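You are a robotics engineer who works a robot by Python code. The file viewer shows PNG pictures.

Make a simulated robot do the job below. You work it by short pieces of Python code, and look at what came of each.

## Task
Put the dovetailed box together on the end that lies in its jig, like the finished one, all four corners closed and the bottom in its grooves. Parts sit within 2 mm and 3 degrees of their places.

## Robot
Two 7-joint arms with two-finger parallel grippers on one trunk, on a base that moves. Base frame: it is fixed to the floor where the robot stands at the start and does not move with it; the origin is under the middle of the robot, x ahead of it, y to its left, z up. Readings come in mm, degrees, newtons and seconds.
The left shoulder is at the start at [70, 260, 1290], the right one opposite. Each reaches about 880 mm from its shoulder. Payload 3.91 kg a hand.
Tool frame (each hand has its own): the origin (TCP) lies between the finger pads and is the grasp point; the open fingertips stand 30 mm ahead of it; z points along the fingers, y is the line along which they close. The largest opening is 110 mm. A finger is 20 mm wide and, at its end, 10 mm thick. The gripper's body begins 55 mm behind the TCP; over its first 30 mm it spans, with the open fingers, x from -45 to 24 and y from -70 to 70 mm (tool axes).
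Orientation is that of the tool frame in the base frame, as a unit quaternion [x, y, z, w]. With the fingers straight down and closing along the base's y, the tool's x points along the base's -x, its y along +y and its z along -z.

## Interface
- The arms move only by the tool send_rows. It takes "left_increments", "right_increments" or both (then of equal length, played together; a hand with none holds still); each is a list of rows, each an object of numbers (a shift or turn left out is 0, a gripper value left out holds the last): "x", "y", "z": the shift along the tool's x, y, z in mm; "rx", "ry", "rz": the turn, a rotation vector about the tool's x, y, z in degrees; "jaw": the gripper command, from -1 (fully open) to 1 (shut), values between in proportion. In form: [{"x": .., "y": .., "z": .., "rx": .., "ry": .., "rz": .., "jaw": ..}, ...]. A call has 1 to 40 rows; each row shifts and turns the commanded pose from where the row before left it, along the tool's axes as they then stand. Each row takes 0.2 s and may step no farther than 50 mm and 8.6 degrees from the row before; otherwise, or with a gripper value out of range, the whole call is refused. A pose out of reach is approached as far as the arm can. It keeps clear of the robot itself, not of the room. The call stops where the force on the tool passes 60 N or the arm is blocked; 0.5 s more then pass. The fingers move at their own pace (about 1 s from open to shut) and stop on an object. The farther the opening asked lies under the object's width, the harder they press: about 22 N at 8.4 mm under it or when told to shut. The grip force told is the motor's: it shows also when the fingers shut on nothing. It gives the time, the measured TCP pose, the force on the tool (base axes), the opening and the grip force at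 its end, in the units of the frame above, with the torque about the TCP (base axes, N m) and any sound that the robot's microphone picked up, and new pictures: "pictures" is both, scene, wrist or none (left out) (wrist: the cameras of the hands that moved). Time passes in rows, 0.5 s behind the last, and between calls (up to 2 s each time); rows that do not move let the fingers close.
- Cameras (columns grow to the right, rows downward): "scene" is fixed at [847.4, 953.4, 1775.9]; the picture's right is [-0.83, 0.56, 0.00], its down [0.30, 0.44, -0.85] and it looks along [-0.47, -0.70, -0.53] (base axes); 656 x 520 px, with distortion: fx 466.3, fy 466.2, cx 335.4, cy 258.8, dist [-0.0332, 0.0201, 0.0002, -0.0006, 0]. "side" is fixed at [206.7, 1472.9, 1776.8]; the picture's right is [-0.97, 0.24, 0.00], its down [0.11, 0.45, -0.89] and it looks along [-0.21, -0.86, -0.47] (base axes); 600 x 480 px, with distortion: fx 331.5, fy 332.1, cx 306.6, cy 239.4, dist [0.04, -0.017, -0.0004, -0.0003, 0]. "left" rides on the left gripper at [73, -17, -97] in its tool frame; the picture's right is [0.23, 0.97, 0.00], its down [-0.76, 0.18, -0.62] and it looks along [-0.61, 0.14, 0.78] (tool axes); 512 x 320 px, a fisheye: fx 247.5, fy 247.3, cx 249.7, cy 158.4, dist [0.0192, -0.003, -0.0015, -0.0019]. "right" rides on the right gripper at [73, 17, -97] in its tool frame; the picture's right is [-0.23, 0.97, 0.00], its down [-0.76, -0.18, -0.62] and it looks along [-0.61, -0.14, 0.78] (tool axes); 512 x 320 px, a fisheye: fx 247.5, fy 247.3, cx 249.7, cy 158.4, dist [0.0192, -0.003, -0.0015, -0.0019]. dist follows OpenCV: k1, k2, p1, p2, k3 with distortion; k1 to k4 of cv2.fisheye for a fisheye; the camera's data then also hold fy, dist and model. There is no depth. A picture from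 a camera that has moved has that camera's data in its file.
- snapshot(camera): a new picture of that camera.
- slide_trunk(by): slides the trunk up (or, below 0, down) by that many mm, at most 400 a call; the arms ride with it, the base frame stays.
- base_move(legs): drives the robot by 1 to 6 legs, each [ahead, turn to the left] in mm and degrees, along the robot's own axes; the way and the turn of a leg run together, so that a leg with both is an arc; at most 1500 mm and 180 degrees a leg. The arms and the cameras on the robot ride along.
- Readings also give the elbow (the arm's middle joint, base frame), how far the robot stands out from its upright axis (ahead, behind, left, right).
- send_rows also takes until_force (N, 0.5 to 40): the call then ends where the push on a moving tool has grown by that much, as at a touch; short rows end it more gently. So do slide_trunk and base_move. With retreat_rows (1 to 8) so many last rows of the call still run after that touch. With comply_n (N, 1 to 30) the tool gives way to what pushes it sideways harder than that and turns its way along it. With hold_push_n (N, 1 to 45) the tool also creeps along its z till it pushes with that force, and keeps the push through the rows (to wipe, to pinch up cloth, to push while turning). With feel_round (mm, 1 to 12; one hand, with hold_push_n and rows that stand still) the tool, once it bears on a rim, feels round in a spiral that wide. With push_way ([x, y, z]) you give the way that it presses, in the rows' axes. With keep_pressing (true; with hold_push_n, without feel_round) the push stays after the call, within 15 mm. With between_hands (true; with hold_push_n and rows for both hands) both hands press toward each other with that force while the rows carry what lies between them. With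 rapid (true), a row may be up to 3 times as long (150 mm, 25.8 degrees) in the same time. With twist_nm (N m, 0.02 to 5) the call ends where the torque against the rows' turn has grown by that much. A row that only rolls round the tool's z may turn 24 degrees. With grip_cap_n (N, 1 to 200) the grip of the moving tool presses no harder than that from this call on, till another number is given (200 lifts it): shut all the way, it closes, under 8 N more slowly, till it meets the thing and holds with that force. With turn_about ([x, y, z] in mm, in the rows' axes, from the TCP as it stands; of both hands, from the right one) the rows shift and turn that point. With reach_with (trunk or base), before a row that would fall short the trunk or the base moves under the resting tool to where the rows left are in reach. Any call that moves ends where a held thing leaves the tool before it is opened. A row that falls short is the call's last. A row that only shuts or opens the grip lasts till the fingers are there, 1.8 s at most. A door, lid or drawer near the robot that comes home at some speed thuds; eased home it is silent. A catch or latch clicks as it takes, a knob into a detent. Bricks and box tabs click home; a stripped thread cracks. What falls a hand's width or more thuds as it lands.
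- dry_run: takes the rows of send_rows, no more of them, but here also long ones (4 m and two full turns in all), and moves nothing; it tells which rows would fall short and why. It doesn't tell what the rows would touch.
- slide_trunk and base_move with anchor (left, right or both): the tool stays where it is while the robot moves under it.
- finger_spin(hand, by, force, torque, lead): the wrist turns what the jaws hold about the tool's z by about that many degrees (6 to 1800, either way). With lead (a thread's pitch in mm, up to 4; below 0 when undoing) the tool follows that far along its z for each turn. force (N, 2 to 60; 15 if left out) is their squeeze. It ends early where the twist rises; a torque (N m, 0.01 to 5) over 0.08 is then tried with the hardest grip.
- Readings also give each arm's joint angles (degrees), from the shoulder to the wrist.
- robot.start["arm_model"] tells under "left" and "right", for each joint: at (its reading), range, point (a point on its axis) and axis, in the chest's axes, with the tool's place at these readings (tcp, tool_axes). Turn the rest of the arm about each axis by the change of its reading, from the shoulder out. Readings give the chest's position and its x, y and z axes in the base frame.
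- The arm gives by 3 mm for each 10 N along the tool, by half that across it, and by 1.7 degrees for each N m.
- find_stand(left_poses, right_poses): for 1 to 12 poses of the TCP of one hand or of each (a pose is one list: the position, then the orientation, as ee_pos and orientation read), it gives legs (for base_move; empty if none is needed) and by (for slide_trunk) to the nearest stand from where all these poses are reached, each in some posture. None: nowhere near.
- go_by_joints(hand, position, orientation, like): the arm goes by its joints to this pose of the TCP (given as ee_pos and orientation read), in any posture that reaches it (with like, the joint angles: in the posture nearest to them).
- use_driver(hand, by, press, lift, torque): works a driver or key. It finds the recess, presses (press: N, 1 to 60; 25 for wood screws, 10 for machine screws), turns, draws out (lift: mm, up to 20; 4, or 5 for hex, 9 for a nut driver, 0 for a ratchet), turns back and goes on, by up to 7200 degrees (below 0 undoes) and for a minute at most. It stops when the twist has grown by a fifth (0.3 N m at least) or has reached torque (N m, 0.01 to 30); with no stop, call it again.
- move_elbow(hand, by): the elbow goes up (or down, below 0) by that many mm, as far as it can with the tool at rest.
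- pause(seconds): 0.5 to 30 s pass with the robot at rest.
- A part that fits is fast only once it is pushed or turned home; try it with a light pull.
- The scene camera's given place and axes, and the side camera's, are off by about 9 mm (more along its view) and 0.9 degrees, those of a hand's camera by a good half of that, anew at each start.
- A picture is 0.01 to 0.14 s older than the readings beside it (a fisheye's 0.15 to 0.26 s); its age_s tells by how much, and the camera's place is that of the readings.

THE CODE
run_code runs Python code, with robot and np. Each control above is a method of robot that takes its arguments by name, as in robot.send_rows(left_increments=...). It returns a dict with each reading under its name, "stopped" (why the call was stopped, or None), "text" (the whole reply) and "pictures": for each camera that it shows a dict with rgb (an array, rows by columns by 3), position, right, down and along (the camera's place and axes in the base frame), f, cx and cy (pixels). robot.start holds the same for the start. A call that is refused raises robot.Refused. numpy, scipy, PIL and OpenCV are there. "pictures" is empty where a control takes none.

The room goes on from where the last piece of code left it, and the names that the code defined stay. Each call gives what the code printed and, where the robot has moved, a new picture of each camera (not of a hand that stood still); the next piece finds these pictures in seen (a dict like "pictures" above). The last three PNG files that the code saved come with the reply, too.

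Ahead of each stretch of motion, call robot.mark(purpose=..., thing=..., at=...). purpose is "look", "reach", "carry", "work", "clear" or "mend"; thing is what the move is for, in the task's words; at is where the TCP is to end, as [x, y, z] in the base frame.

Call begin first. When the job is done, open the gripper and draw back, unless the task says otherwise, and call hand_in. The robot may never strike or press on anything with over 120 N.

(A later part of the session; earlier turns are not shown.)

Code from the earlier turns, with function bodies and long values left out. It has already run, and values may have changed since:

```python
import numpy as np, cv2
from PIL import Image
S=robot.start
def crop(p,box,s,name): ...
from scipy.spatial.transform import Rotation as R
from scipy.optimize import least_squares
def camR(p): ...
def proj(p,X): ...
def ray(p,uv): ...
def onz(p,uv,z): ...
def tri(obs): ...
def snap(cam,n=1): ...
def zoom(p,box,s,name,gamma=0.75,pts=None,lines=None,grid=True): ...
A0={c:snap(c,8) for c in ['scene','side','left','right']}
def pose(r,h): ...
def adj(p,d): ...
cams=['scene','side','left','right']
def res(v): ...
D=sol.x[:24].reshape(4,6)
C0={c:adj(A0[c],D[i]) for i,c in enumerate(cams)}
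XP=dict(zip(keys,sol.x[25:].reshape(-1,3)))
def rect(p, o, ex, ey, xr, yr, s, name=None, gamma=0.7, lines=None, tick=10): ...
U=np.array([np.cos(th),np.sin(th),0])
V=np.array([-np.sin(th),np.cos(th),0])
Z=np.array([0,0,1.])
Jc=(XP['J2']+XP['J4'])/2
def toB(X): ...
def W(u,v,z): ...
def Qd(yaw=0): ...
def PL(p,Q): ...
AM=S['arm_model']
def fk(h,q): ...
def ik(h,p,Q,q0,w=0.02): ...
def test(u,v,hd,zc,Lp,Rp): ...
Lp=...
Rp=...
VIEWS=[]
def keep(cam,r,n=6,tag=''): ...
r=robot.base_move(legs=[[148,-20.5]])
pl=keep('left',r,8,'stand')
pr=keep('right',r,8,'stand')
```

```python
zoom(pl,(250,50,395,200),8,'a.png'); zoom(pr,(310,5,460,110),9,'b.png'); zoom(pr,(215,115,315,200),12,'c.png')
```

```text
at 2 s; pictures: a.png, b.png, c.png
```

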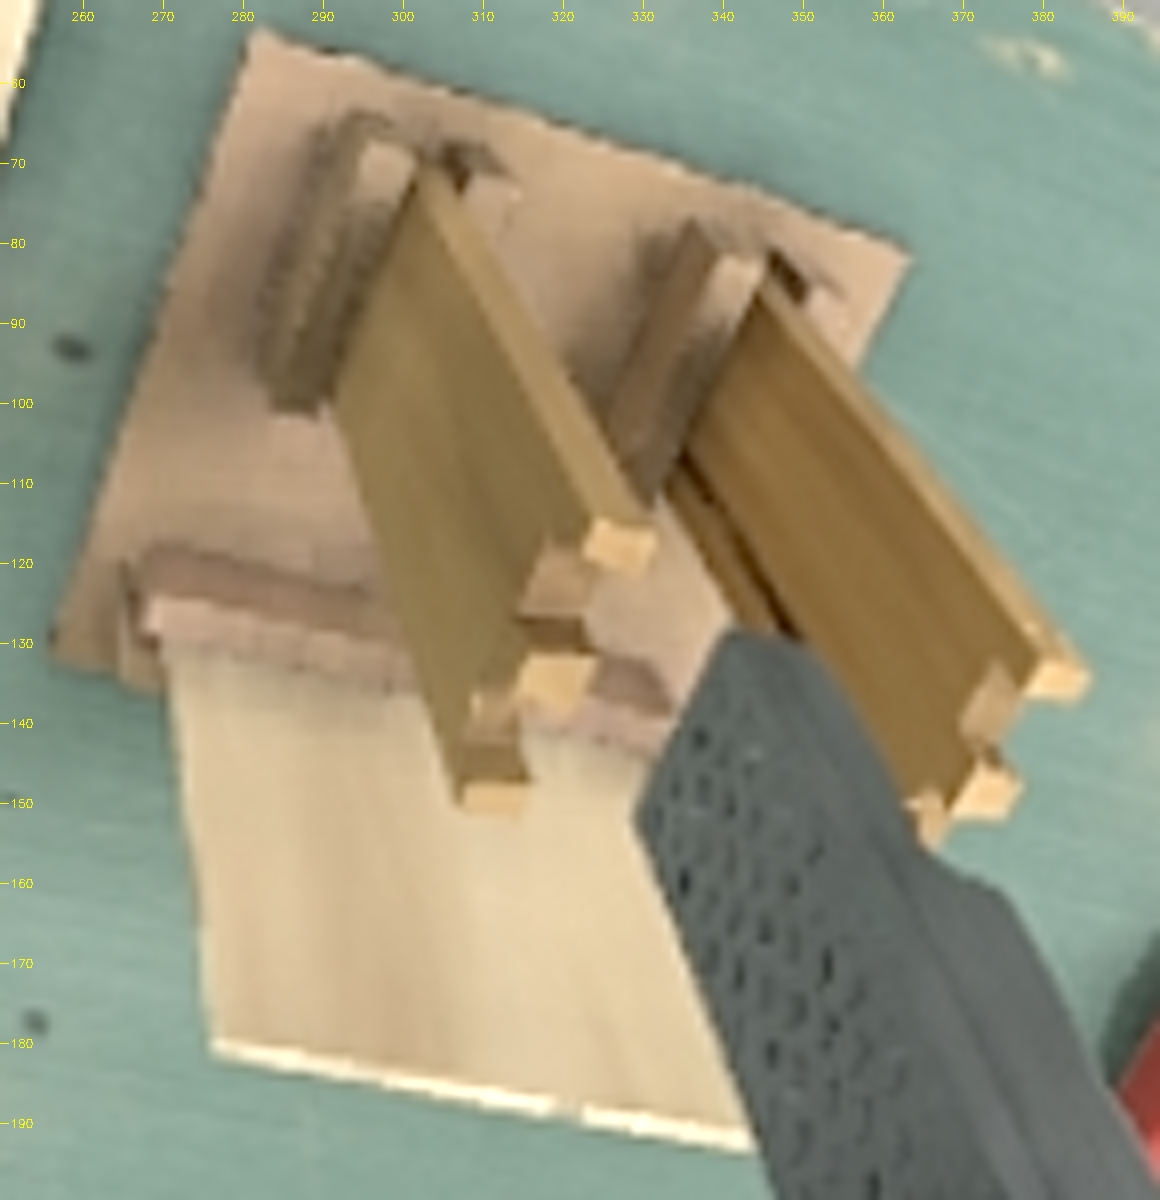

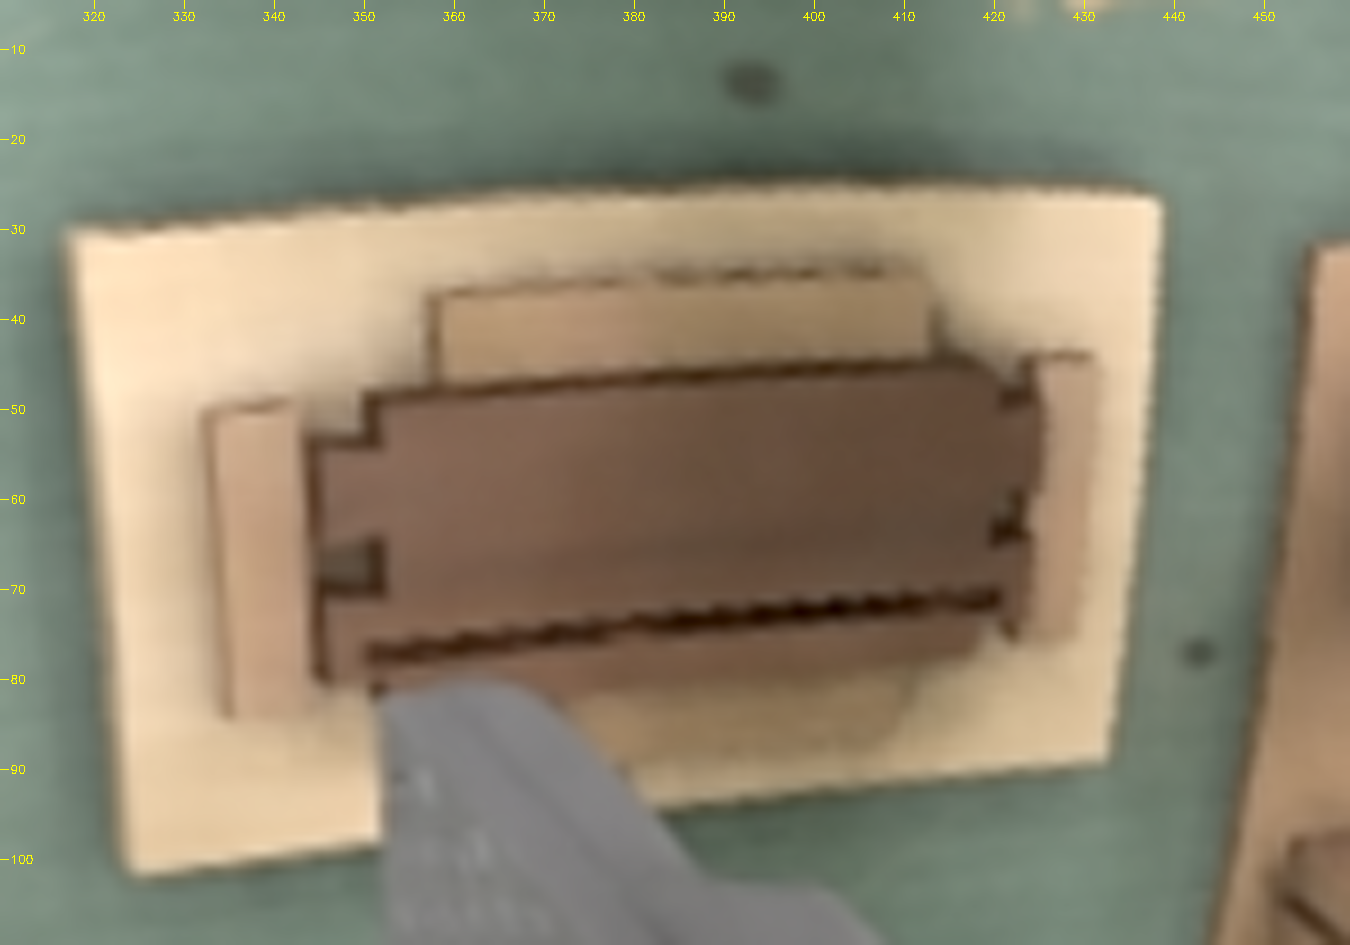

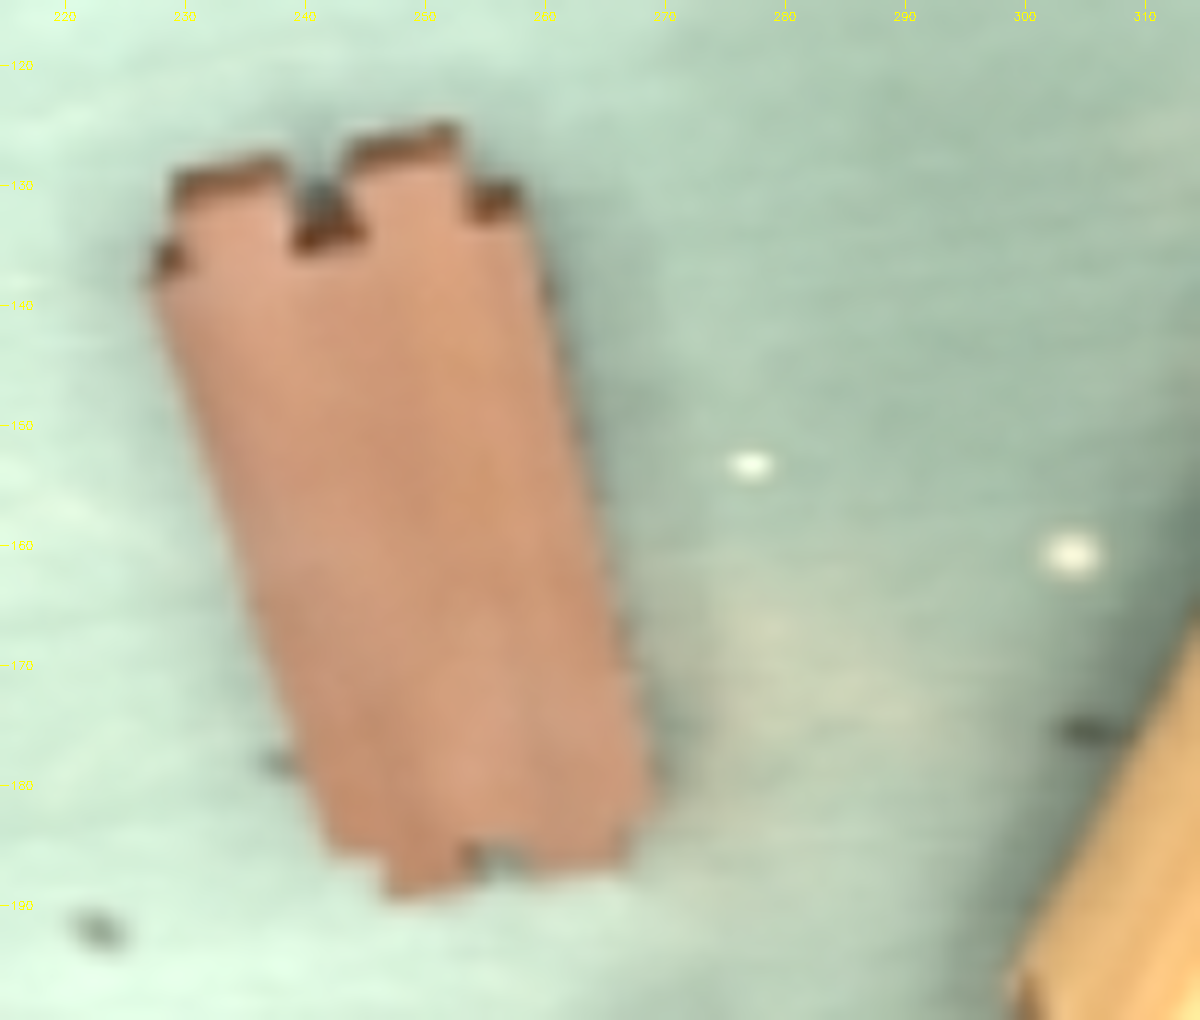

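```python
lib=r'''
from scipy.ndimage import map_coordinates, gaussian_filter
MB=np.array([U,V,Z]).T
def nomM(h):
    s=-1 if h=='left' else 1
    f=np.array([-0.6075,-0.1415*s,0.7816]); rr=np.array([-0.2268*s,0.9739,0.]); f/=np.linalg.norm(f); rr-=f*(rr@f); rr/=np.linalg.norm(rr)
    return np.array([73.,17.*s,-97.]),np.array([rr,np.cross(f,rr),f]).T
def prep(p):
    if 'tp' in p and 'tp2' not in p:
        t,M=nomM(p['cam']); Q2=R.from_matrix(camR(p)@M.T); Qm=R.concatenate([p['tq'],Q2]).mean()
        p['tq2']=Qm; p['tp2']=0.6*p['tp']+0.4*(p['position']-Qm.apply(t))
    if 'g' not in p: p['g']=np.asarray(p.get('rgbf',p['rgb']),float)
def toolof(p,P):
    d=P.get('n%d'%p['id'],np.zeros(6))
    return p['tp2']+d[:3],R.from_rotvec(np.radians(d[3:]))*p['tq2']
def camof(p,P):
    c=p['cam']; m=P['m_'+c]; q={k:p[k] for k in('f','fy','cx','cy','dist','model')}
    if c in('left','right'):
        tp,tq=toolof(p,P); t,M=nomM(c); pos=tp+tq.apply(t); M=tq.as_matrix()@M
    else: pos=p['position']; M=camR(p)
    q['position']=pos+M@m[:3]; q['right'],q['down'],q['along']=(M@R.from_rotvec(np.radians(m[3:])).as_matrix()).T
    q['rgbf']=p['g']; q['rgb']=p['rgb']; return q
def prism(poly,z0,z1):
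    poly=np.array(poly,float); n=len(poly); lo=np.c_[poly,np.full(n,z0)]; hi=np.c_[poly,np.full(n,z1)]
    E=[(hi[i],hi[(i+1)%n]) for i in range(n)]+[(lo[i],lo[(i+1)%n]) for i in range(n)]+[(lo[i],hi[i]) for i in range(n)]
    return E
def cvx(poly,z0,z1):
    poly=np.array(poly,float); c=poly.mean(0); pl=[[0,0,1,z1],[0,0,-1,-z0]]
    for i in range(len(poly)):
        a,b=poly[i],poly[(i+1)%len(poly)]; n=np.array([b[1]-a[1],a[0]-b[0]]); n/=np.linalg.norm(n)
        if n@(a-c)<0:n=-n
        pl.append([n[0],n[1],0,n@a])
    return np.array(pl,float)
def rc(x0,x1,y0,y1): return [(x0,y0),(x1,y0),(x1,y1),(x0,y1)]
def boxm(x0,x1,y0,y1,z0,z1): return prism(rc(x0,x1,y0,y1),z0,z1),[cvx(rc(x0,x1,y0,y1),z0,z1)]
def endm(P,groove=True):  # x across, y along, z 0..T, groove on top at +x
    w=P['Wd'][0]/2;T=P['T'][0];l=P['Le'][0]/2;ci,co,hi,ho=P['dove'];g0,g1,gd,ge=P['gr']
    half=[(w,l-T),(hi,l-T),(ho,l),(co,l),(ci,l-T),(-ci,l-T),(-co,l),(-ho,l),(-hi,l-T),(-w,l-T)]
    E=prism(half+[(-x,-y) for x,y in half],0,T)
    C=[cvx(rc(-w,w,T-l,l-T),0,T)]+[cvx([(a*ci,b*(l-T)),(a*hi,b*(l-T)),(a*ho,b*l),(a*co,b*l)],0,T) for a in(1,-1) for b in(1,-1)]
    if groove: E+=prism(rc(g0,g1,-ge,ge),T-gd,T)[:4]
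    return E,C
def sidem(P,s): # x across, y thickness (inner face at s*T/2), z 0..Ls
    w=P['Wd'][0]/2;T=P['T'][0];L=P['Ls'][0];ci,co,hi,ho=P['dove'];g0,g1,gd,ge=P['gr'];cl=P['cl'][0]
    ci-=cl;co-=cl;hi+=cl;ho+=cl
    yi,yo=s*T/2,-s*T/2; E=[];C=[cvx(rc(-w,w,-T/2,T/2),T,L-T)]
    pins=[[(-w,yi),(-hi,yi),(-ho,yo),(-w,yo)],[(-ci,yi),(ci,yi),(co,yo),(-co,yo)],[(hi,yi),(w,yi),(w,yo),(ho,yo)]]
    a=lambda *x:np.array(x,float)
    for x in(-w,w):
        for y in(yi,yo): E.append((a(x,y,0),a(x,y,L)))
    for zt,zs in((L,L-T),(0,T)):
        for pn in pins:
            C.append(cvx(pn,min(zt,zs),max(zt,zs)))
            for i in range(4): E.append((a(*pn[i],zt),a(*pn[(i+1)%4],zt)))
        for k in(1,-1):
            q=[(k*ci,yi),(k*hi,yi),(k*ho,yo),(k*co,yo)]
            for i in range(4): E+=[(a(*q[i],zs),a(*q[(i+1)%4],zs)),(a(*q[i],zs),a(*q[i],zt))]
    for x in(g0,g1): E.append((a(x,yi,T),a(x,yi,L-T)))
    return E,C
def bpose(d): return Jc+MB@d[:3],MB@R.from_rotvec(np.radians(d[3:])).as_matrix()
def objpose(p,P,key):
    d=P[key]
    if key[0]=='H':
        h='left' if key[1]=='l' else 'right'
        tp,tq=toolof(p if p['cam']==h else p['other'],P); Mq=tq.as_matrix()@HB[key]
        return tp+Mq@d[:3],Mq@R.from_rotvec(np.radians(d[3:])).as_matrix()
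    return bpose(d)
HB={}
def model(P,name):
    if name=='jig': a,b,t=P['jigd']; return boxm(-a,a,-b,b,-t,0)
    if name=='rack': a,b,t=P['rackd']; return boxm(-a,a,-b,b,-t,0)
    if name=='e1': return endm(P)
    if name=='e2': return endm(P,False)
    if name=='A': return sidem(P,1)
    if name=='B': return sidem(P,-1)
    if name=='bot': a,b,c=P['botd']; return boxm(-a/2,a/2,-b/2,b/2,0,c)
    if name=='fence':
        h,x0,x1,xl,y0,y1,yl=P['fd'];E=[];C=[]
        for q in[(x0,x1,-xl,xl),(-x1,-x0,-xl,xl),(-yl,yl,y0,y1),(-yl,yl,-y1,-y0)]:
            e,c=boxm(*q,0,h);E+=e;C+=c
        return E,C
    if name=='hold':
        C=[];E=[]
        for v in(201,290):
            e,c=boxm(-36,36,v-20,v+20,805,838);C+=c
        C+=boxm(88,120,168,330,805,835)[1]
        return [],C
def scene(p,P):
    out={}
    for name,key in p['objs'].items():
        E,C=model(P,name); t,M=objpose(p,P,key)
        E=np.array(E).reshape(-1,2,3)@M.T+t
        C2=[]
        for c in C: n=c[:,:3]@M.T; C2.append(np.c_[n,c[:,3]+n@t])
        out[name]=(E,C2)
    return out
def hit(C,o,D):  # entry param along o+t*D, inf if miss
    best=np.full(len(D),np.inf)
    for c in C:
        den=D@c[:,:3].T; num=c[:,3]-c[:,:3]@o
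        with np.errstate(divide='ignore',invalid='ignore'): t=num/den
        t0=np.where(den<0,t,-np.inf).max(1); t1=np.where(den>0,t,np.inf).min(1)
        best=np.where((t0<t1)&(t1>0),np.minimum(best,t0),best)
    return best
def shrink(C,e): return [c-np.array([0,0,0,e]) for c in C]
def gripC(tp,tq,w,m=2.5):
    C=[]
    for s in(1,-1):
        y=sorted([s*(w/2-m*0.6),s*(w/2+11+m)]); C+=boxm(-10-m,10+m,*y,-60,30+m)[1]
        y=sorted([s*(w/2-m*0.6),s*(w/2+16+m)]); C+=boxm(-12-m,12+m,*y,-60,-5+m)[1]
    C+=boxm(-45,24+m,-80,80,-110,-55+m)[1]
    M=tq.as_matrix(); return [np.c_[c[:,:3]@M.T,c[:,3]+(c[:,:3]@M.T)@tp] for c in C]
def visible(p,P,step=1.5):
    q=camof(p,P); sc=scene(p,P); allC=shrink(sum([c for e,c in sc.values()],[]),0.05)
    if 'tp' in p: allC+=gripC(*toolof(p,P),p['w'])
    if 'other' in p: allC+=gripC(*toolof(p['other'],P),p['other']['w'],4)
    out=[]
    for name,(E,_) in sc.items():
        if not len(E): continue
        a=proj(q,E[:,0]);b=proj(q,E[:,1]);Ln=np.linalg.norm(a-b,axis=1)
        I=[];Tt=[];De=[]
        for i,l in enumerate(Ln):
            n=int(min(max(l/step,1),300)); t=(np.arange(n)+.5)/n; I+=[i]*n;Tt+=list(t)
        I=np.array(I);Tt=np.array(Tt); X=E[I,0]+(E[I,1]-E[I,0])*Tt[:,None]
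        uv=proj(q,X); d=proj(q,X+(E[I,1]-E[I,0])*1e-3)-uv; d/=np.linalg.norm(d,axis=1)[:,None]+1e-12
        H,Wd=p['g'].shape[:2]
        ok=(hit(allC,q['position'],X-q['position'])>0.9995)&(uv[:,0]>4)&(uv[:,0]<Wd-5)&(uv[:,1]>4)&(uv[:,1]<H-5)
        if q['model']=='fisheye': ok&=np.hypot(uv[:,0]-255.5,uv[:,1]-159.5)<262
        for m in p.get('mask',[]): ok&=np.array([cv2.pointPolygonTest(np.array(m,np.float32),(float(x),float(y)),False)<0 for x,y in uv])
        out.append((name,I[ok],Tt[ok],uv[ok],np.c_[-d[ok,1],d[ok,0]]))
    return out
def measure(p,P,rng=2.5,sep=2.6,minG=5):
    from scipy.spatial import cKDTree
    vis=visible(p,P); 
    dense=visible(p,P,0.5); auv=np.vstack([v[3] for v in dense]); aid=np.concatenate([v[1]+1000*k for k,v in enumerate(dense)]); tr=cKDTree(auv)
    M=[]; ss=np.arange(-rng-1,rng+1.01,0.25)
    for k,(name,I,Tt,uv,N) in enumerate(vis):
        if not len(I) or name in p.get('skip',[]): continue
        ok=np.ones(len(I),bool)
        for j,nb in enumerate(tr.query_ball_point(uv,sep)):
            nb=np.array(nb,int); nb=nb[aid[nb]!=I[j]+1000*k]
            if len(nb):
                dd=auv[nb]-uv[j]; al=np.abs(dd[:,0]*N[j,1]-dd[:,1]*N[j,0])
                if (al<1.1).any(): ok[j]=False
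        pts=uv[:,None,:]+N[:,None,:]*ss[None,:,None]
        if 'sp' not in p:
            from scipy.ndimage import spline_filter
            p['sp']=[spline_filter(gaussian_filter(p['g'][...,c],0.5)) for c in range(3)]
        pr=np.stack([map_coordinates(p['sp'][c],[pts[...,1],pts[...,0]],order=3,prefilter=False,mode='nearest') for c in range(3)],-1)
        G=np.linalg.norm(pr[:,4:]-pr[:,:-4],axis=2); s2=ss[2:-2]
        j=np.argmax(G*np.exp(-s2**2/(2*(rng*1.2)**2)),1); ar=np.arange(len(j))
        for it in range(4):
            jl=np.clip(j-1,0,len(s2)-1);jr=np.clip(j+1,0,len(s2)-1)
            j=np.where(G[ar,jl]>G[ar,j],jl,np.where(G[ar,jr]>G[ar,j],jr,j))
        ok&=(j>0)&(j<len(s2)-1); j=np.clip(j,1,len(s2)-2)
        a,b,c=G[ar,j-1],G[ar,j],G[ar,j+1]; off=s2[j]+0.25*0.5*(a-c)/np.minimum(a-2*b+c,-1e-9)
        ok&=(b>minG)&(np.abs(off)<rng)
        M.append((name,I[ok],Tt[ok],(uv+N*off[:,None])[ok],N[ok],np.minimum(b[ok]/25,1)))
    p['M']=M
def spots(p,P):
    q=camof(p,P); p['S']=[]; g=p['g'].sum(2); H,Wd=g.shape
    allC=sum([c for e,c in scene(p,P).values()],[])
    if 'tp' in p: allC+=gripC(*toolof(p,P),p['w'],5)
    for k in[k for k in P if k.startswith('sp')]:
        X=W(*P[k],P['zt'][0]); uv=proj(q,X)[0]
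        ring=X+7*np.array([[1,0,0],[-1,0,0],[0,1,0],[0,-1,0]])
        if (hit(allC,q['position'],ring-q['position'])<1).any(): continue
        rad=int(np.ceil(max(3,7*q['f']/np.linalg.norm(X-q['position']))))+1
        if not(rad+3<uv[0]<Wd-rad-4 and rad+3<uv[1]<H-rad-4): continue
        x0,y0=np.round(uv).astype(int); yy,xx=np.mgrid[y0-rad:y0+rad+1,x0-rad:x0+rad+1]; pa=g[yy,xx]
        sg=SPS[k]; sm=gaussian_filter(pa,1)*sg; j=np.unravel_index(np.argmax(sm[1:-1,1:-1]),sm[1:-1,1:-1].shape)
        def f(v):
            dx=xx-v[0];dy=yy-v[1]; e=(v[2]*dx+v[3]*dy)**2+(v[4]*dy)**2
            return (v[5]*np.exp(-e**1.3/2)+v[6]+v[7]*dx+v[8]*dy-pa).ravel()
        s=least_squares(f,[xx[1:-1,1:-1][j],yy[1:-1,1:-1][j],3/rad,0,3/rad,sg*60,np.median(pa),0,0],max_nfev=60)
        rms=np.sqrt(np.mean(s.fun**2))
        if sg*s.x[5]>max(20,9*rms) and np.linalg.norm(s.x[:2]-uv)<rad-1: p['S'].append((k,s.x[:2]))
def vres(p,P):
    q=camof(p,P); out=[]
    for name,I,Tt,uv,N,w in p.get('M',[]):
        if not len(I): continue
        E=np.array(model(P,name)[0]).reshape(-1,2,3); t,M=objpose(p,P,p['objs'][name])
        X=(E[I,0]+(E[I,1]-E[I,0])*Tt[:,None])@M.T+t
        cnt=np.bincount(I)[I]
        out.append(((proj(q,X)-uv)*N).sum(1)*w/np.sqrt(0.25**2+cnt*0.15**2))
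    if p.get('S'):
        out.append(((proj(q,[W(*P[k],P['zt'][0]) for k,_ in p['S']])-np.array([u for _,u in p['S']]))/0.15).ravel())
    return np.concatenate(out) if out else np.zeros(0)
def deps(p):
    d={'m_'+p['cam'],'n%d'%p['id'],'zt'}|{k for k,_ in p.get('S',[])}
    if 'other' in p: d.add('n%d'%p['other']['id'])
    for name,I,*_ in p.get('M',[]):
        if len(I): d|={p['objs'][name]}|set(dict(jig=['jigd'],rack=['rackd'],bot=['botd'],fence=['fd']).get(name,['Wd','T','Le','Ls','dove','gr','cl']))
    return d
def solve(views,free,iters=3,extra=None,verbose=True):
    idx={};n=0
    for k in free: idx[k]=n;n+=len(P[k])
    for it in range(iters):
        H=np.zeros((n,n));g=np.zeros(n);tot=[]
        fs=[((lambda PP,p=p:vres(p,PP)),deps(p),True) for p in views]
        if extra: fs.append((extra,set(free),False))
        for f,dp,rob in fs:
            r0=f(P)
            if not len(r0): continue
            J=np.zeros((len(r0),n))
            for k in dp&set(free):
                for i in range(len(P[k])):
                    if PR[k][1][i]<1e-3: continue
                    Q=dict(P);Q[k]=P[k].copy();Q[k][i]+=1e-3; J[:,idx[k]+i]=(f(Q)-r0)/1e-3
            w=1/(1+(r0/1.0)**2) if rob else np.ones(len(r0))
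            H+=J.T@(J*w[:,None]);g+=J.T@(w*r0);tot.append(np.median(np.abs(r0)))
        for k in free:
            m,s=PR[k]; sl=np.arange(idx[k],idx[k]+len(m)); H[sl,sl]+=1/s**2; g[sl]+=(P[k]-m)/s**2
        dx=-np.linalg.solve(H,g)
        for k in free: P[k]=P[k]+dx[idx[k]:idx[k]+len(P[k])]
    Cv=np.linalg.inv(H); sd=np.sqrt(np.diag(Cv))
    for k in free: SD[k]=sd[idx[k]:idx[k]+len(P[k])]
    return np.round(tot,2)
def setp(k,m,s):
    m=np.array(m,float).ravel(); P[k]=m.copy(); PR[k]=(m.copy(),np.maximum(np.ones(len(m))*s,1e-4))
def show(*ks):
    for k in ks: print(k,np.round(P[k],2).tolist(),'+-',np.round(SD.get(k,0),2).tolist())
def overlay(p,box,s,name,meas=False,gamma=0.7):
    zoom(p,box,s,name,gamma); a=np.array(Image.open(name)); x0,y0=box[:2]
    for nm,I,Tt,uv,N in visible(p,P,3.0/s):
        for u,v in uv:
            X,Y=int(round((u-x0+.5)*s-.5)),int(round((v-y0+.5)*s-.5))
            if 0<=X<a.shape[1] and 0<=Y<a.shape[0]: a[Y:Y+1,X:X+1]=(0,255,255)
    if meas:
        for nm,I,Tt,uv,N,w in p.get('M',[]):
            for u,v in uv: cv2.circle(a,(int(round((u-x0+.5)*s-.5)),int(round((v-y0+.5)*s-.5))),1,(255,0,0),-1)
        for k,(u,v) in p.get('S',[]): cv2.circle(a,(int(round((u-x0+.5)*s-.5)),int(round((v-y0+.5)*s-.5))),3,(255,0,255),-1)
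    Image.fromarray(a).save(name)
def reg(p,objs):
    p['id']=[i for i,x in enumerate(VIEWS) if x is p][0]; p['objs']=dict(objs); prep(p)
    if 'tp' in p: setp('n%d'%p['id'],np.zeros(6),[.45,.45,.45,.09,.09,.09])
'''
exec(lib)
P={};PR={};SD={}
for i,c in enumerate(cams):
    setp('m_'+c,np.zeros(6),np.array([4,4,7,.52,.52,.52])*(1 if i<2 else .6))
    if i<2: P['m_'+c]=D[i].copy()
setp('zt',[800],10);setp('Wd',[58],3);setp('T',[12],1);setp('Le',[150],3);setp('Ls',[186],4);setp('dove',[6.5,4.5,20,22],1.5);setp('gr',[14.7,19.2,5,68],1.5);setp('cl',[0.2],0.2)
setp('jigd',[60,110,10],3);setp('rackd',[90,90,6],3);setp('botd',[4,135,172],[1,5,5]);setp('fd',[6,30,46,50,76,92,29],2)
setp('jig',[0,0,810,0,0,0],[5,5,5,0,0,2]);setp('rack',[42,249,806,0,0,0],[5,5,5,0,0,2]);setp('e1',[0,0,810,0,0,0],[5,5,5,0,0,2])
setp('e2',[157,-257,800,0,0,91],[5,5,5,0,0,2]);setp('A',[0,200.5,806,0,0,0],[5,5,5,1,.3,2]);setp('B',[0,290,806,0,0,0],[5,5,5,1,.3,2]);setp('bot',[104,249,806,0,0,0],[5,5,5,.3,1,2]);setp('zero',np.zeros(6),0)
SPS={}
for k,sg in dict(s1=-1,s2=1,s3=1,s4=1,s5=-1,s6=1).items():
    setp('sp'+k,toB(XP[k])[:2],10);SPS['sp'+k]=sg
OB=dict(jig='jig',fence='jig',rack='rack',e1='e1',e2='e2',A='A',B='B',bot='bot',hold='zero')
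for c in['scene','side']:
    A0[c]['cam']=c;A0[c]['tag']='start';VIEWS.append(A0[c])
for p in VIEWS: reg(p,OB)
for p in VIEWS: spots(p,P); print(p['id'],p['cam'],[(k,np.round(u-proj(camof(p,P),W(*P[k],P['zt'][0]))[0],1).tolist()) for k,u in p['S']])
overlay(pl,(50,10,400,200),4,'a.png',True);overlay(pr,(200,5,512,200),4,'b.png',True)
```

```text
0 left [('sps1', [-0.5, 0.4]), ('sps2', [0.2, 0.3]), ('sps3', [0.0, -0.1]), ('sps4', [0.1, 0.1])]
1 right [('sps1', [2.4, -1.3]), ('sps2', [0.2, -1.2])]
2 left [('sps1', [0.4, 0.9]), ('sps2', [0.7, 0.7]), ('sps5', [-0.0, 0.7])]
3 right [('sps2', [2.4, -3.2]), ('sps3', [1.7, -0.3]), ('sps4', [2.5, -0.1])]
4 scene [('sps1', [-0.2, -0.1]), ('sps6', [0.0, -0.0])]
5 side []
at 2 s; pictures: a.png, b.png
```

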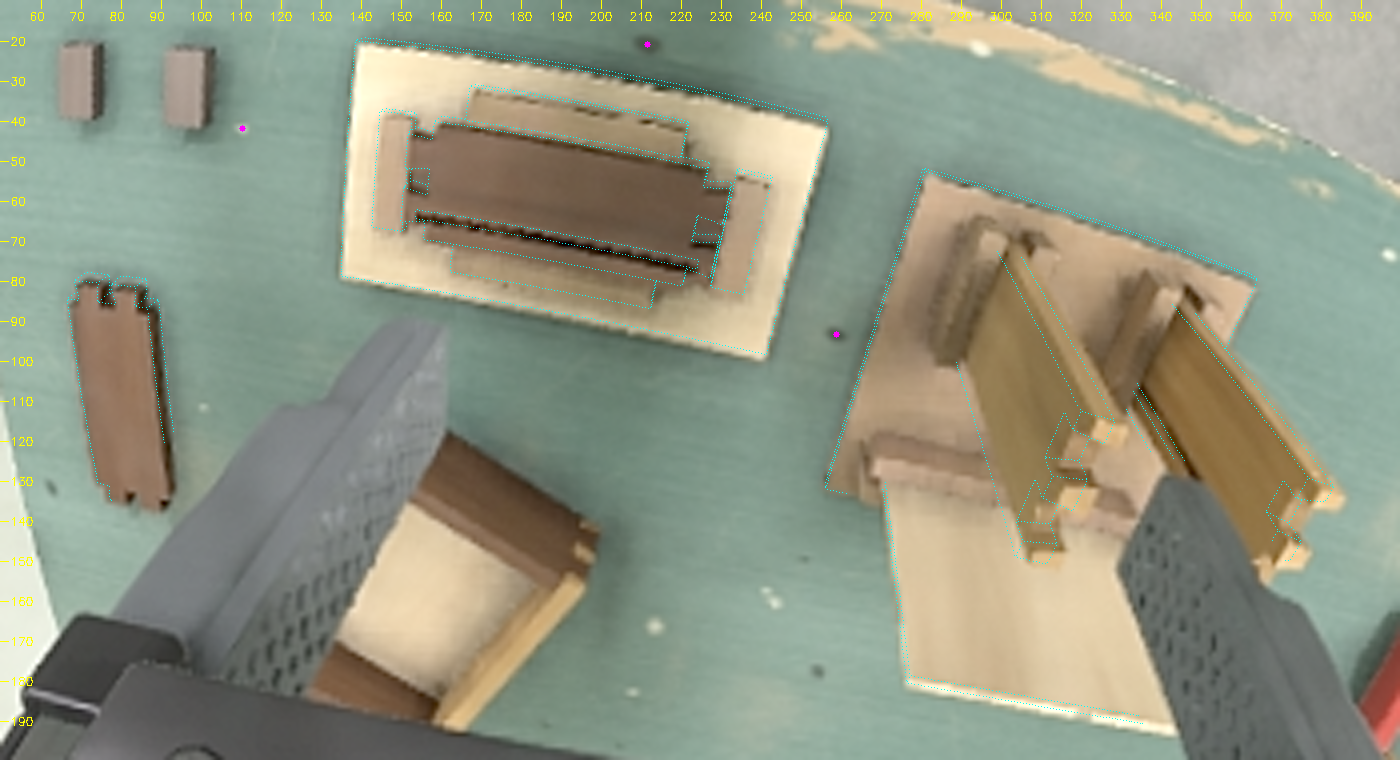

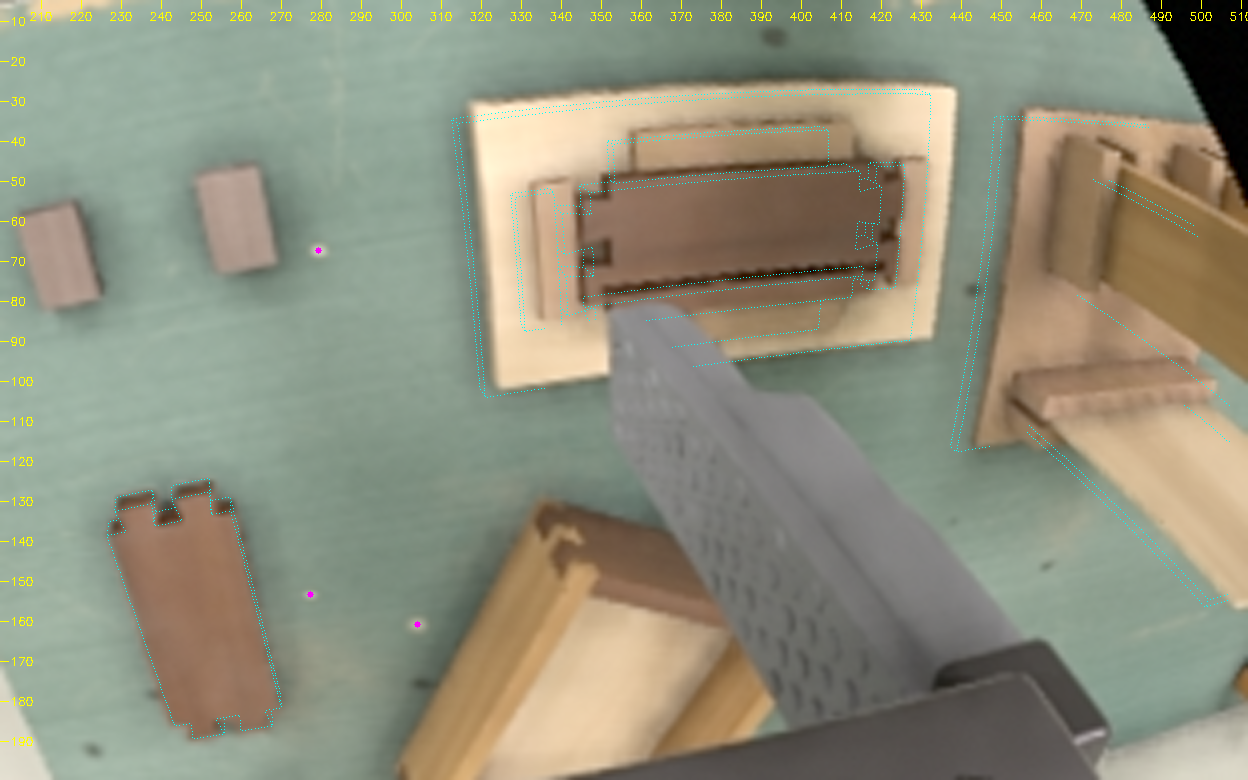

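```python
import time
P['m_right']=D[3].copy(); P['m_left']=D[2].copy(); P['Ls'][0]=187
for k in['m_left','m_right']: PR[k]=(np.zeros(6),np.array([3,3,5,.35,.35,.35]))
t0=time.time()
SP=[k for k in P if k.startswith('sp')]
NV=lambda vs:['n%d'%p['id'] for p in vs if 'tp' in p]
MC=['m_'+c for c in cams]
for it in range(2):
    for p in VIEWS: spots(p,P)
    print(solve(VIEWS,MC+SP+['zt']+NV(VIEWS)))
show(*MC,'zt')
DIM=['Wd','T','Le','Ls','dove','gr','jigd','rackd','botd','fd']
POS=['jig','rack','e1','e2','A','B','bot']
def tie(P): return np.array([P['jig'][2]-P['zt'][0]-P['jigd'][2],P['rack'][2]-P['zt'][0]-P['rackd'][2],P['e1'][2]-P['jig'][2],P['e2'][2]-P['zt'][0],P['A'][2]-P['rack'][2],P['B'][2]-P['rack'][2],P['bot'][2]-P['rack'][2]])/0.05
for rng in(3.5,2.5,2,1.5):
    for p in VIEWS: measure(p,P,rng)
    print(solve(VIEWS,MC+SP+['zt']+NV(VIEWS)+DIM+POS,2,tie),time.time()-t0)
show(*MC,'zt',*DIM,*POS,*NV(VIEWS))
overlay(pl,(130,10,400,200),5,'a.png',True);overlay(pr,(215,5,512,200),4,'b.png',True)
```

```text
[0.2 0.3 0.3 0.1 0. ]
[0.2 0.4 0.1 0.2 0. ]
m_scene [1.01, 0.39, 0.19, -0.15, 0.44, -0.1] +- [3.83, 3.84, 6.82, 0.22, 0.19, 0.49]
m_side [0.0, 0.0, 0.0, 0.0, 0.0, 0.0] +- [4.0, 4.0, 7.0, 0.52, 0.52, 0.52]
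m_left [-0.31, -0.38, -3.27, -0.1, -0.14, -0.2] +- [2.18, 2.27, 3.02, 0.23, 0.18, 0.18]
m_right [1.8, 1.8, 7.9, -0.26, -0.46, -0.23] +- [1.75, 2.09, 2.79, 0.21, 0.19, 0.19]
zt [807.04] +- [3.52]
[0.4 0.6 0.7 0.6 0.7 0.5 0. ] 10.673600673675537
[0.2 0.2 0.2 0.3 0.2 0.2 0.1] 19.4192054271698
[0.2 0.2 0.2 0.2 0.2 0.2 0. ] 27.731139659881592
[0.2 0.2 0.2 0.2 0.2 0.2 0. ] 36.01891851425171
m_scene [-0.36, -1.08, -0.46, -0.46, 0.47, -0.02] +- [2.99, 2.98, 4.16, 0.13, 0.12, 0.17]
m_side [0.27, -0.04, 6.28, -0.14, 0.03, -0.16] +- [3.86, 3.64, 5.31, 0.15, 0.14, 0.29]
m_left [-0.04, -1.87, -1.66, -0.29, 0.02, -0.15] +- [1.37, 1.56, 1.67, 0.15, 0.13, 0.12]
m_right [2.27, 2.51, 12.7, 0.02, -0.43, -0.22] +- [1.45, 1.58, 1.71, 0.14, 0.16, 0.13]
zt [801.27] +- [1.67]
Wd [60.56] +- [0.27]
T [11.13] +- [0.15]
Le [151.22] +- [0.54]
Ls [187.77] +- [1.38]
dove [6.26, 4.11, 21.18, 22.72] +- [0.43, 0.45, 0.44, 0.47]
gr [15.65, 20.22, 5.0, 67.88] +- [0.32, 0.34, 1.5, 0.64]
jigd [59.27, 109.42, 10.6] +- [0.2, 0.32, 0.37]
rackd [90.26, 88.48, 5.27] +- [2.61, 1.13, 1.35]
botd [3.99, 133.04, 172.0] +- [1.0, 4.31, 5.0]
fd [6.23, 30.0, 46.35, 50.15, 76.0, 92.18, 29.48] +- [0.6, 2.0, 0.46, 0.43, 2.0, 0.4, 0.45]
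jig [2.47, 0.26, 811.87, 0.0, 0.0, -0.61] +- [1.27, 1.21, 1.64, 0.0, 0.0, 0.16]
rack [42.71, 248.41, 806.54, 0.0, 0.0, -0.68] +- [2.85, 1.55, 1.73, 0.0, 0.0, 0.42]
e1 [1.23, 0.39, 811.86, 0.0, 0.0, -0.05] +- [1.26, 1.21, 1.64, 0.0, 0.0, 0.22]
e2 [155.89, -258.22, 801.27, 0.0, 0.0, 89.77] +- [1.55, 1.47, 1.67, 0.0, 0.0, 0.37]
A [-2.8, 202.17, 806.54, -0.6, 0.57, 1.27] +- [1.42, 1.49, 1.73, 0.24, 0.21, 0.39]
B [-0.84, 292.88, 806.54, -0.63, 0.21, 3.57] +- [1.47, 1.61, 1.73, 0.28, 0.2, 0.57]
bot [104.6, 250.17, 806.54, -0.04, 0.04, -1.04] +- [1.88, 2.8, 1.73, 0.3, 0.54, 1.0]
n0 [0.09, 0.3, 0.35, 0.05, -0.04, -0.03] +- [0.42, 0.41, 0.42, 0.07, 0.08, 0.07]
n1 [-0.1, -0.02, 0.15, 0.01, -0.02, 0.0] +- [0.42, 0.42, 0.43, 0.08, 0.08, 0.08]
n2 [-0.23, -0.24, -0.37, -0.04, 0.03, 0.03] +- [0.42, 0.41, 0.41, 0.07, 0.08, 0.07]
n3 [0.22, -0.04, -0.2, -0.03, 0.04, -0.01] +- [0.42, 0.42, 0.43, 0.08, 0.08, 0.08]
at 2 s; pictures: a.png, b.png
```

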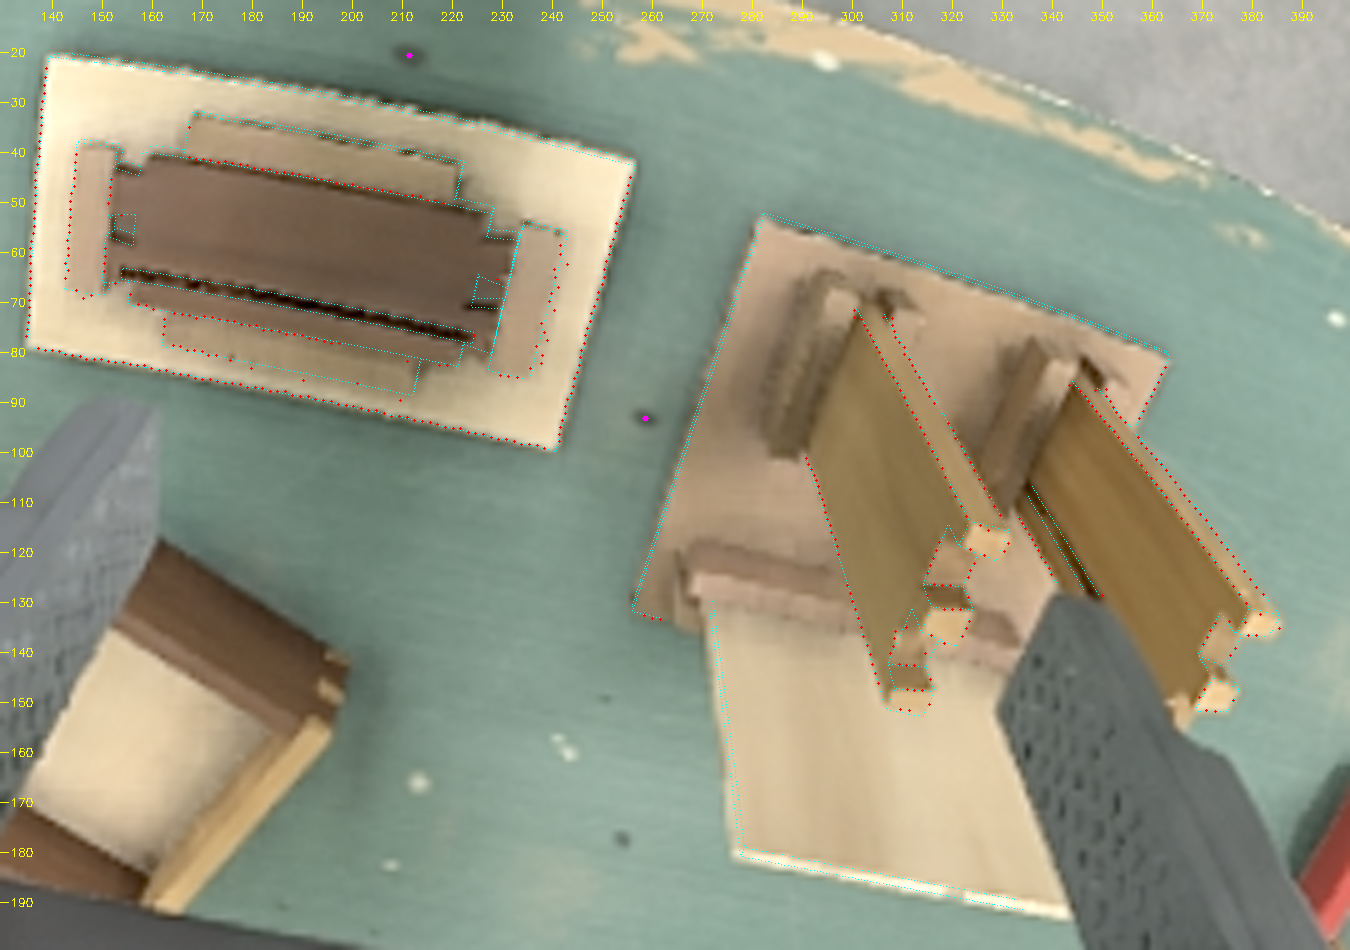

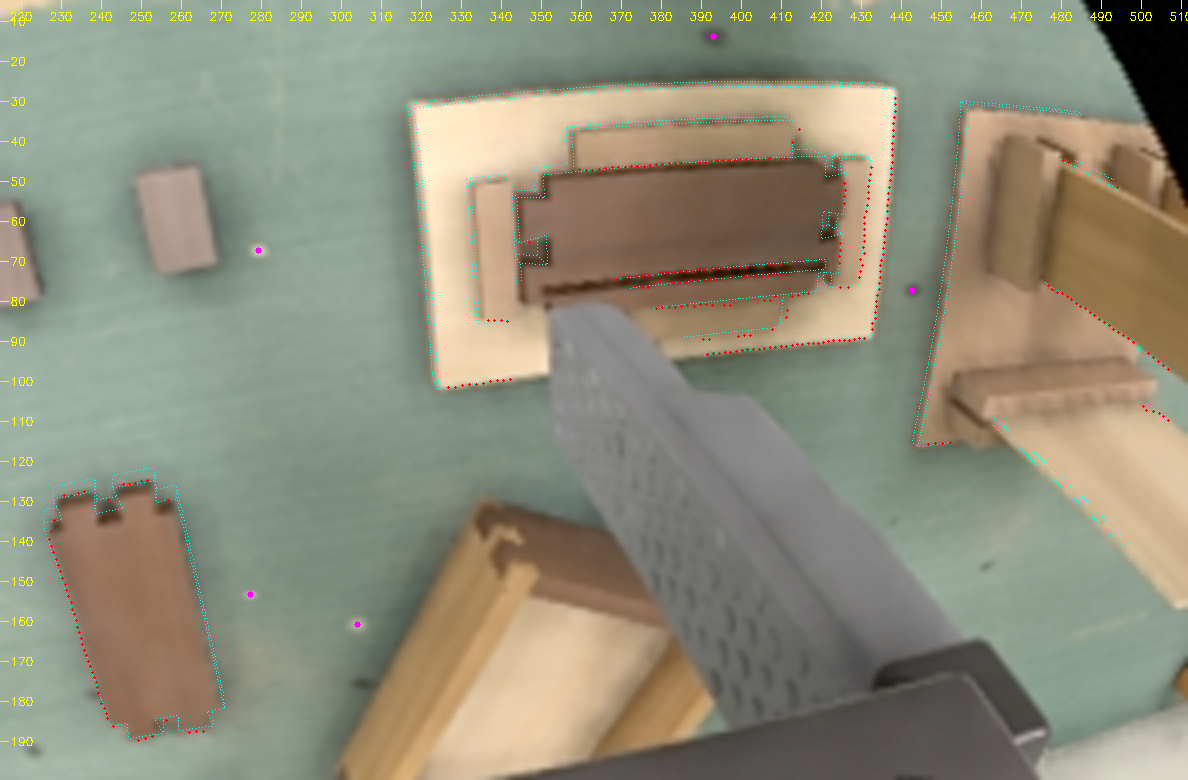

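```python
LAST=r
def jw(w): return float(np.clip(1-2*w/110,-1,1))
def mkrows(h,poses,jaws=None,start=None):
    p,Q=start if start else pose(LAST,h); rows=[]
    for i,(p2,Q2) in enumerate(poses):
        d=Q.inv().apply(p2-p); rv=(Q.inv()*Q2).as_rotvec(degrees=True)
        row=dict(zip(['x','y','z','rx','ry','rz'],[float(x) for x in np.r_[d,rv]]))
        if jaws is not None and jaws[i] is not None: row['jaw']=jw(jaws[i])
        rows.append(row); p,Q=p2,Q2
    return rows
def ease(n,k=3):
    v=np.ones(n)
    for i in range(min(k,n//2)): v[i]=v[-1-i]=(i+1)/(k+1)
    return np.cumsum(v)/v.sum()
def yawof(Q): 
    x=(Q*Qd().inv()).as_euler('zyx',degrees=True); return x[0]
def path(h,p1,yaw1,n,yaw0=None,via=None,tilt=None,k=3):
    p0,Q0=pose(LAST,h); y0=yawof(Q0)
    if yaw0 is not None: y0+=360*round((yaw0-y0)/360)
    else: y0+=360*round((yaw1-y0)/360)
    e0=(Q0*Qd(y0).inv()).as_rotvec(); e1=np.zeros(3) if tilt is None else MB@np.radians(tilt)
    ts=ease(n,k)
    if via is None: pts=[p0+(p1-p0)*t for t in ts]
    else:
        from scipy.interpolate import BSpline
        cp=np.array([p0]+list(via)+[p1]); dg=min(2,len(cp)-1); kn=np.r_[[0]*dg,np.linspace(0,1,len(cp)-dg+1),[1]*dg]
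        c=BSpline(kn,cp,dg)(np.linspace(0,1,400)); s=np.r_[0,np.cumsum(np.linalg.norm(np.diff(c,axis=0),axis=1))]; s/=s[-1]
        pts=[np.array([np.interp(t,s,c[:,i]) for i in range(3)]) for t in ts]
    return [(q,R.from_rotvec(e0+(e1-e0)*t)*Qd(y0+(yaw1-y0)*t)) for q,t in zip(pts,ts)]
def state(r=None):
    r=r or LAST
    for h in['left','right']:
        p,Q=pose(r,h); y=yawof(Q); t=MB.T@(Q*Qd(y).inv()).as_rotvec(degrees=True)
        print(h,'uvz',np.round(toB(p),2).tolist(),'yaw %.2f'%y,'tilt',np.round(t[:2],2).tolist(),'F',np.round(MB.T@np.array(r[h+'_force']),1).tolist(),'T',np.round(MB.T@np.array(r[h+'_torque']),2).tolist(),'w',r[h+'_width'],r[h+'_finger_force'],np.round(r[h+'_joint angles']).tolist())
    print('stopped',r['stopped'],'t',r['time_s'],[l for l in r['text'].split('\n') if not l.split(':')[0] in r])
def send(L=None,Rr=None,**kw):
    global LAST
    if L: kw['left_increments']=L
    if Rr: kw['right_increments']=Rr
    LAST=robot.send_rows(**kw); state(); return LAST
n=25
Lr=mkrows('left',path('left',W(-2,203,1048),181,n,yaw0=0),[None]*10+[40]*15)
Rr=mkrows('right',path('right',W(70,-260,945),-180,n,yaw0=0),[None]*10+[86]*15)
print(robot.dry_run(left_increments=Lr,right_increments=Rr)['text'])
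```

```text
every row is in reach
at 2 s; pictures: scene, side
```

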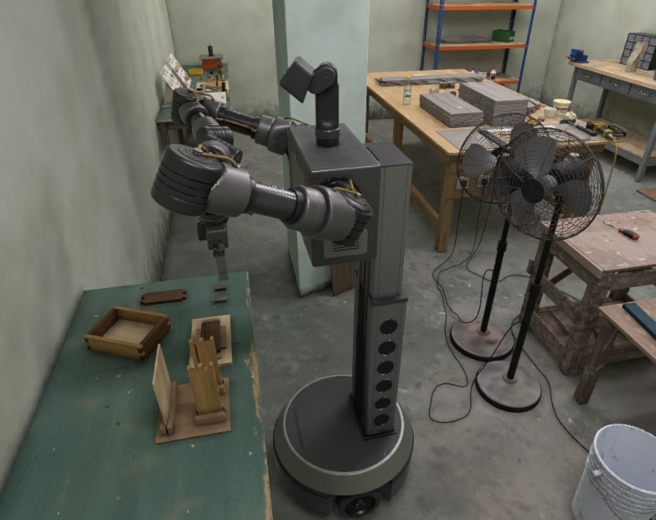

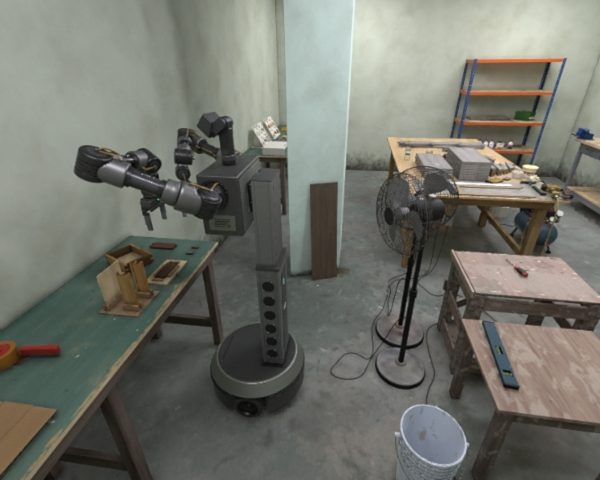

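```python
robot.mark(purpose='reach',thing='the first side in the rack',at=W(-2,203,1048).tolist())
send(Lr,Rr)
pl=keep('left',LAST,8,'preA'); pr=keep('right',LAST,8,'hover')
for p in(pl,pr): reg(p,OB); spots(p,P)
overlay(pl,(0,0,512,240),2.7,'a.png',True);overlay(pr,(0,0,512,240),2.7,'b.png',True)
```

```text
left uvz [-1.1, 203.81, 1047.7] yaw -178.89 tilt [-0.25, 0.07] F [1.0, -0.1, -0.2] T [-0.01, 0.02, 0.02] w 40.0 0.1 [111.0, 38.0, -116.0, 127.0, -70.0, 6.0, -3.0]
right uvz [69.32, -260.37, 945.8] yaw 179.94 tilt [-0.04, 0.23] F [-0.2, -0.4, -0.4] T [-0.06, 0.01, 0.01] w 86.1 0.0 [94.0, 28.0, -113.0, 105.0, -68.0, -2.0, -13.0]
stopped None t 7.6 []
at 8 s; pictures: scene, right, left, side, a.png, b.png
```

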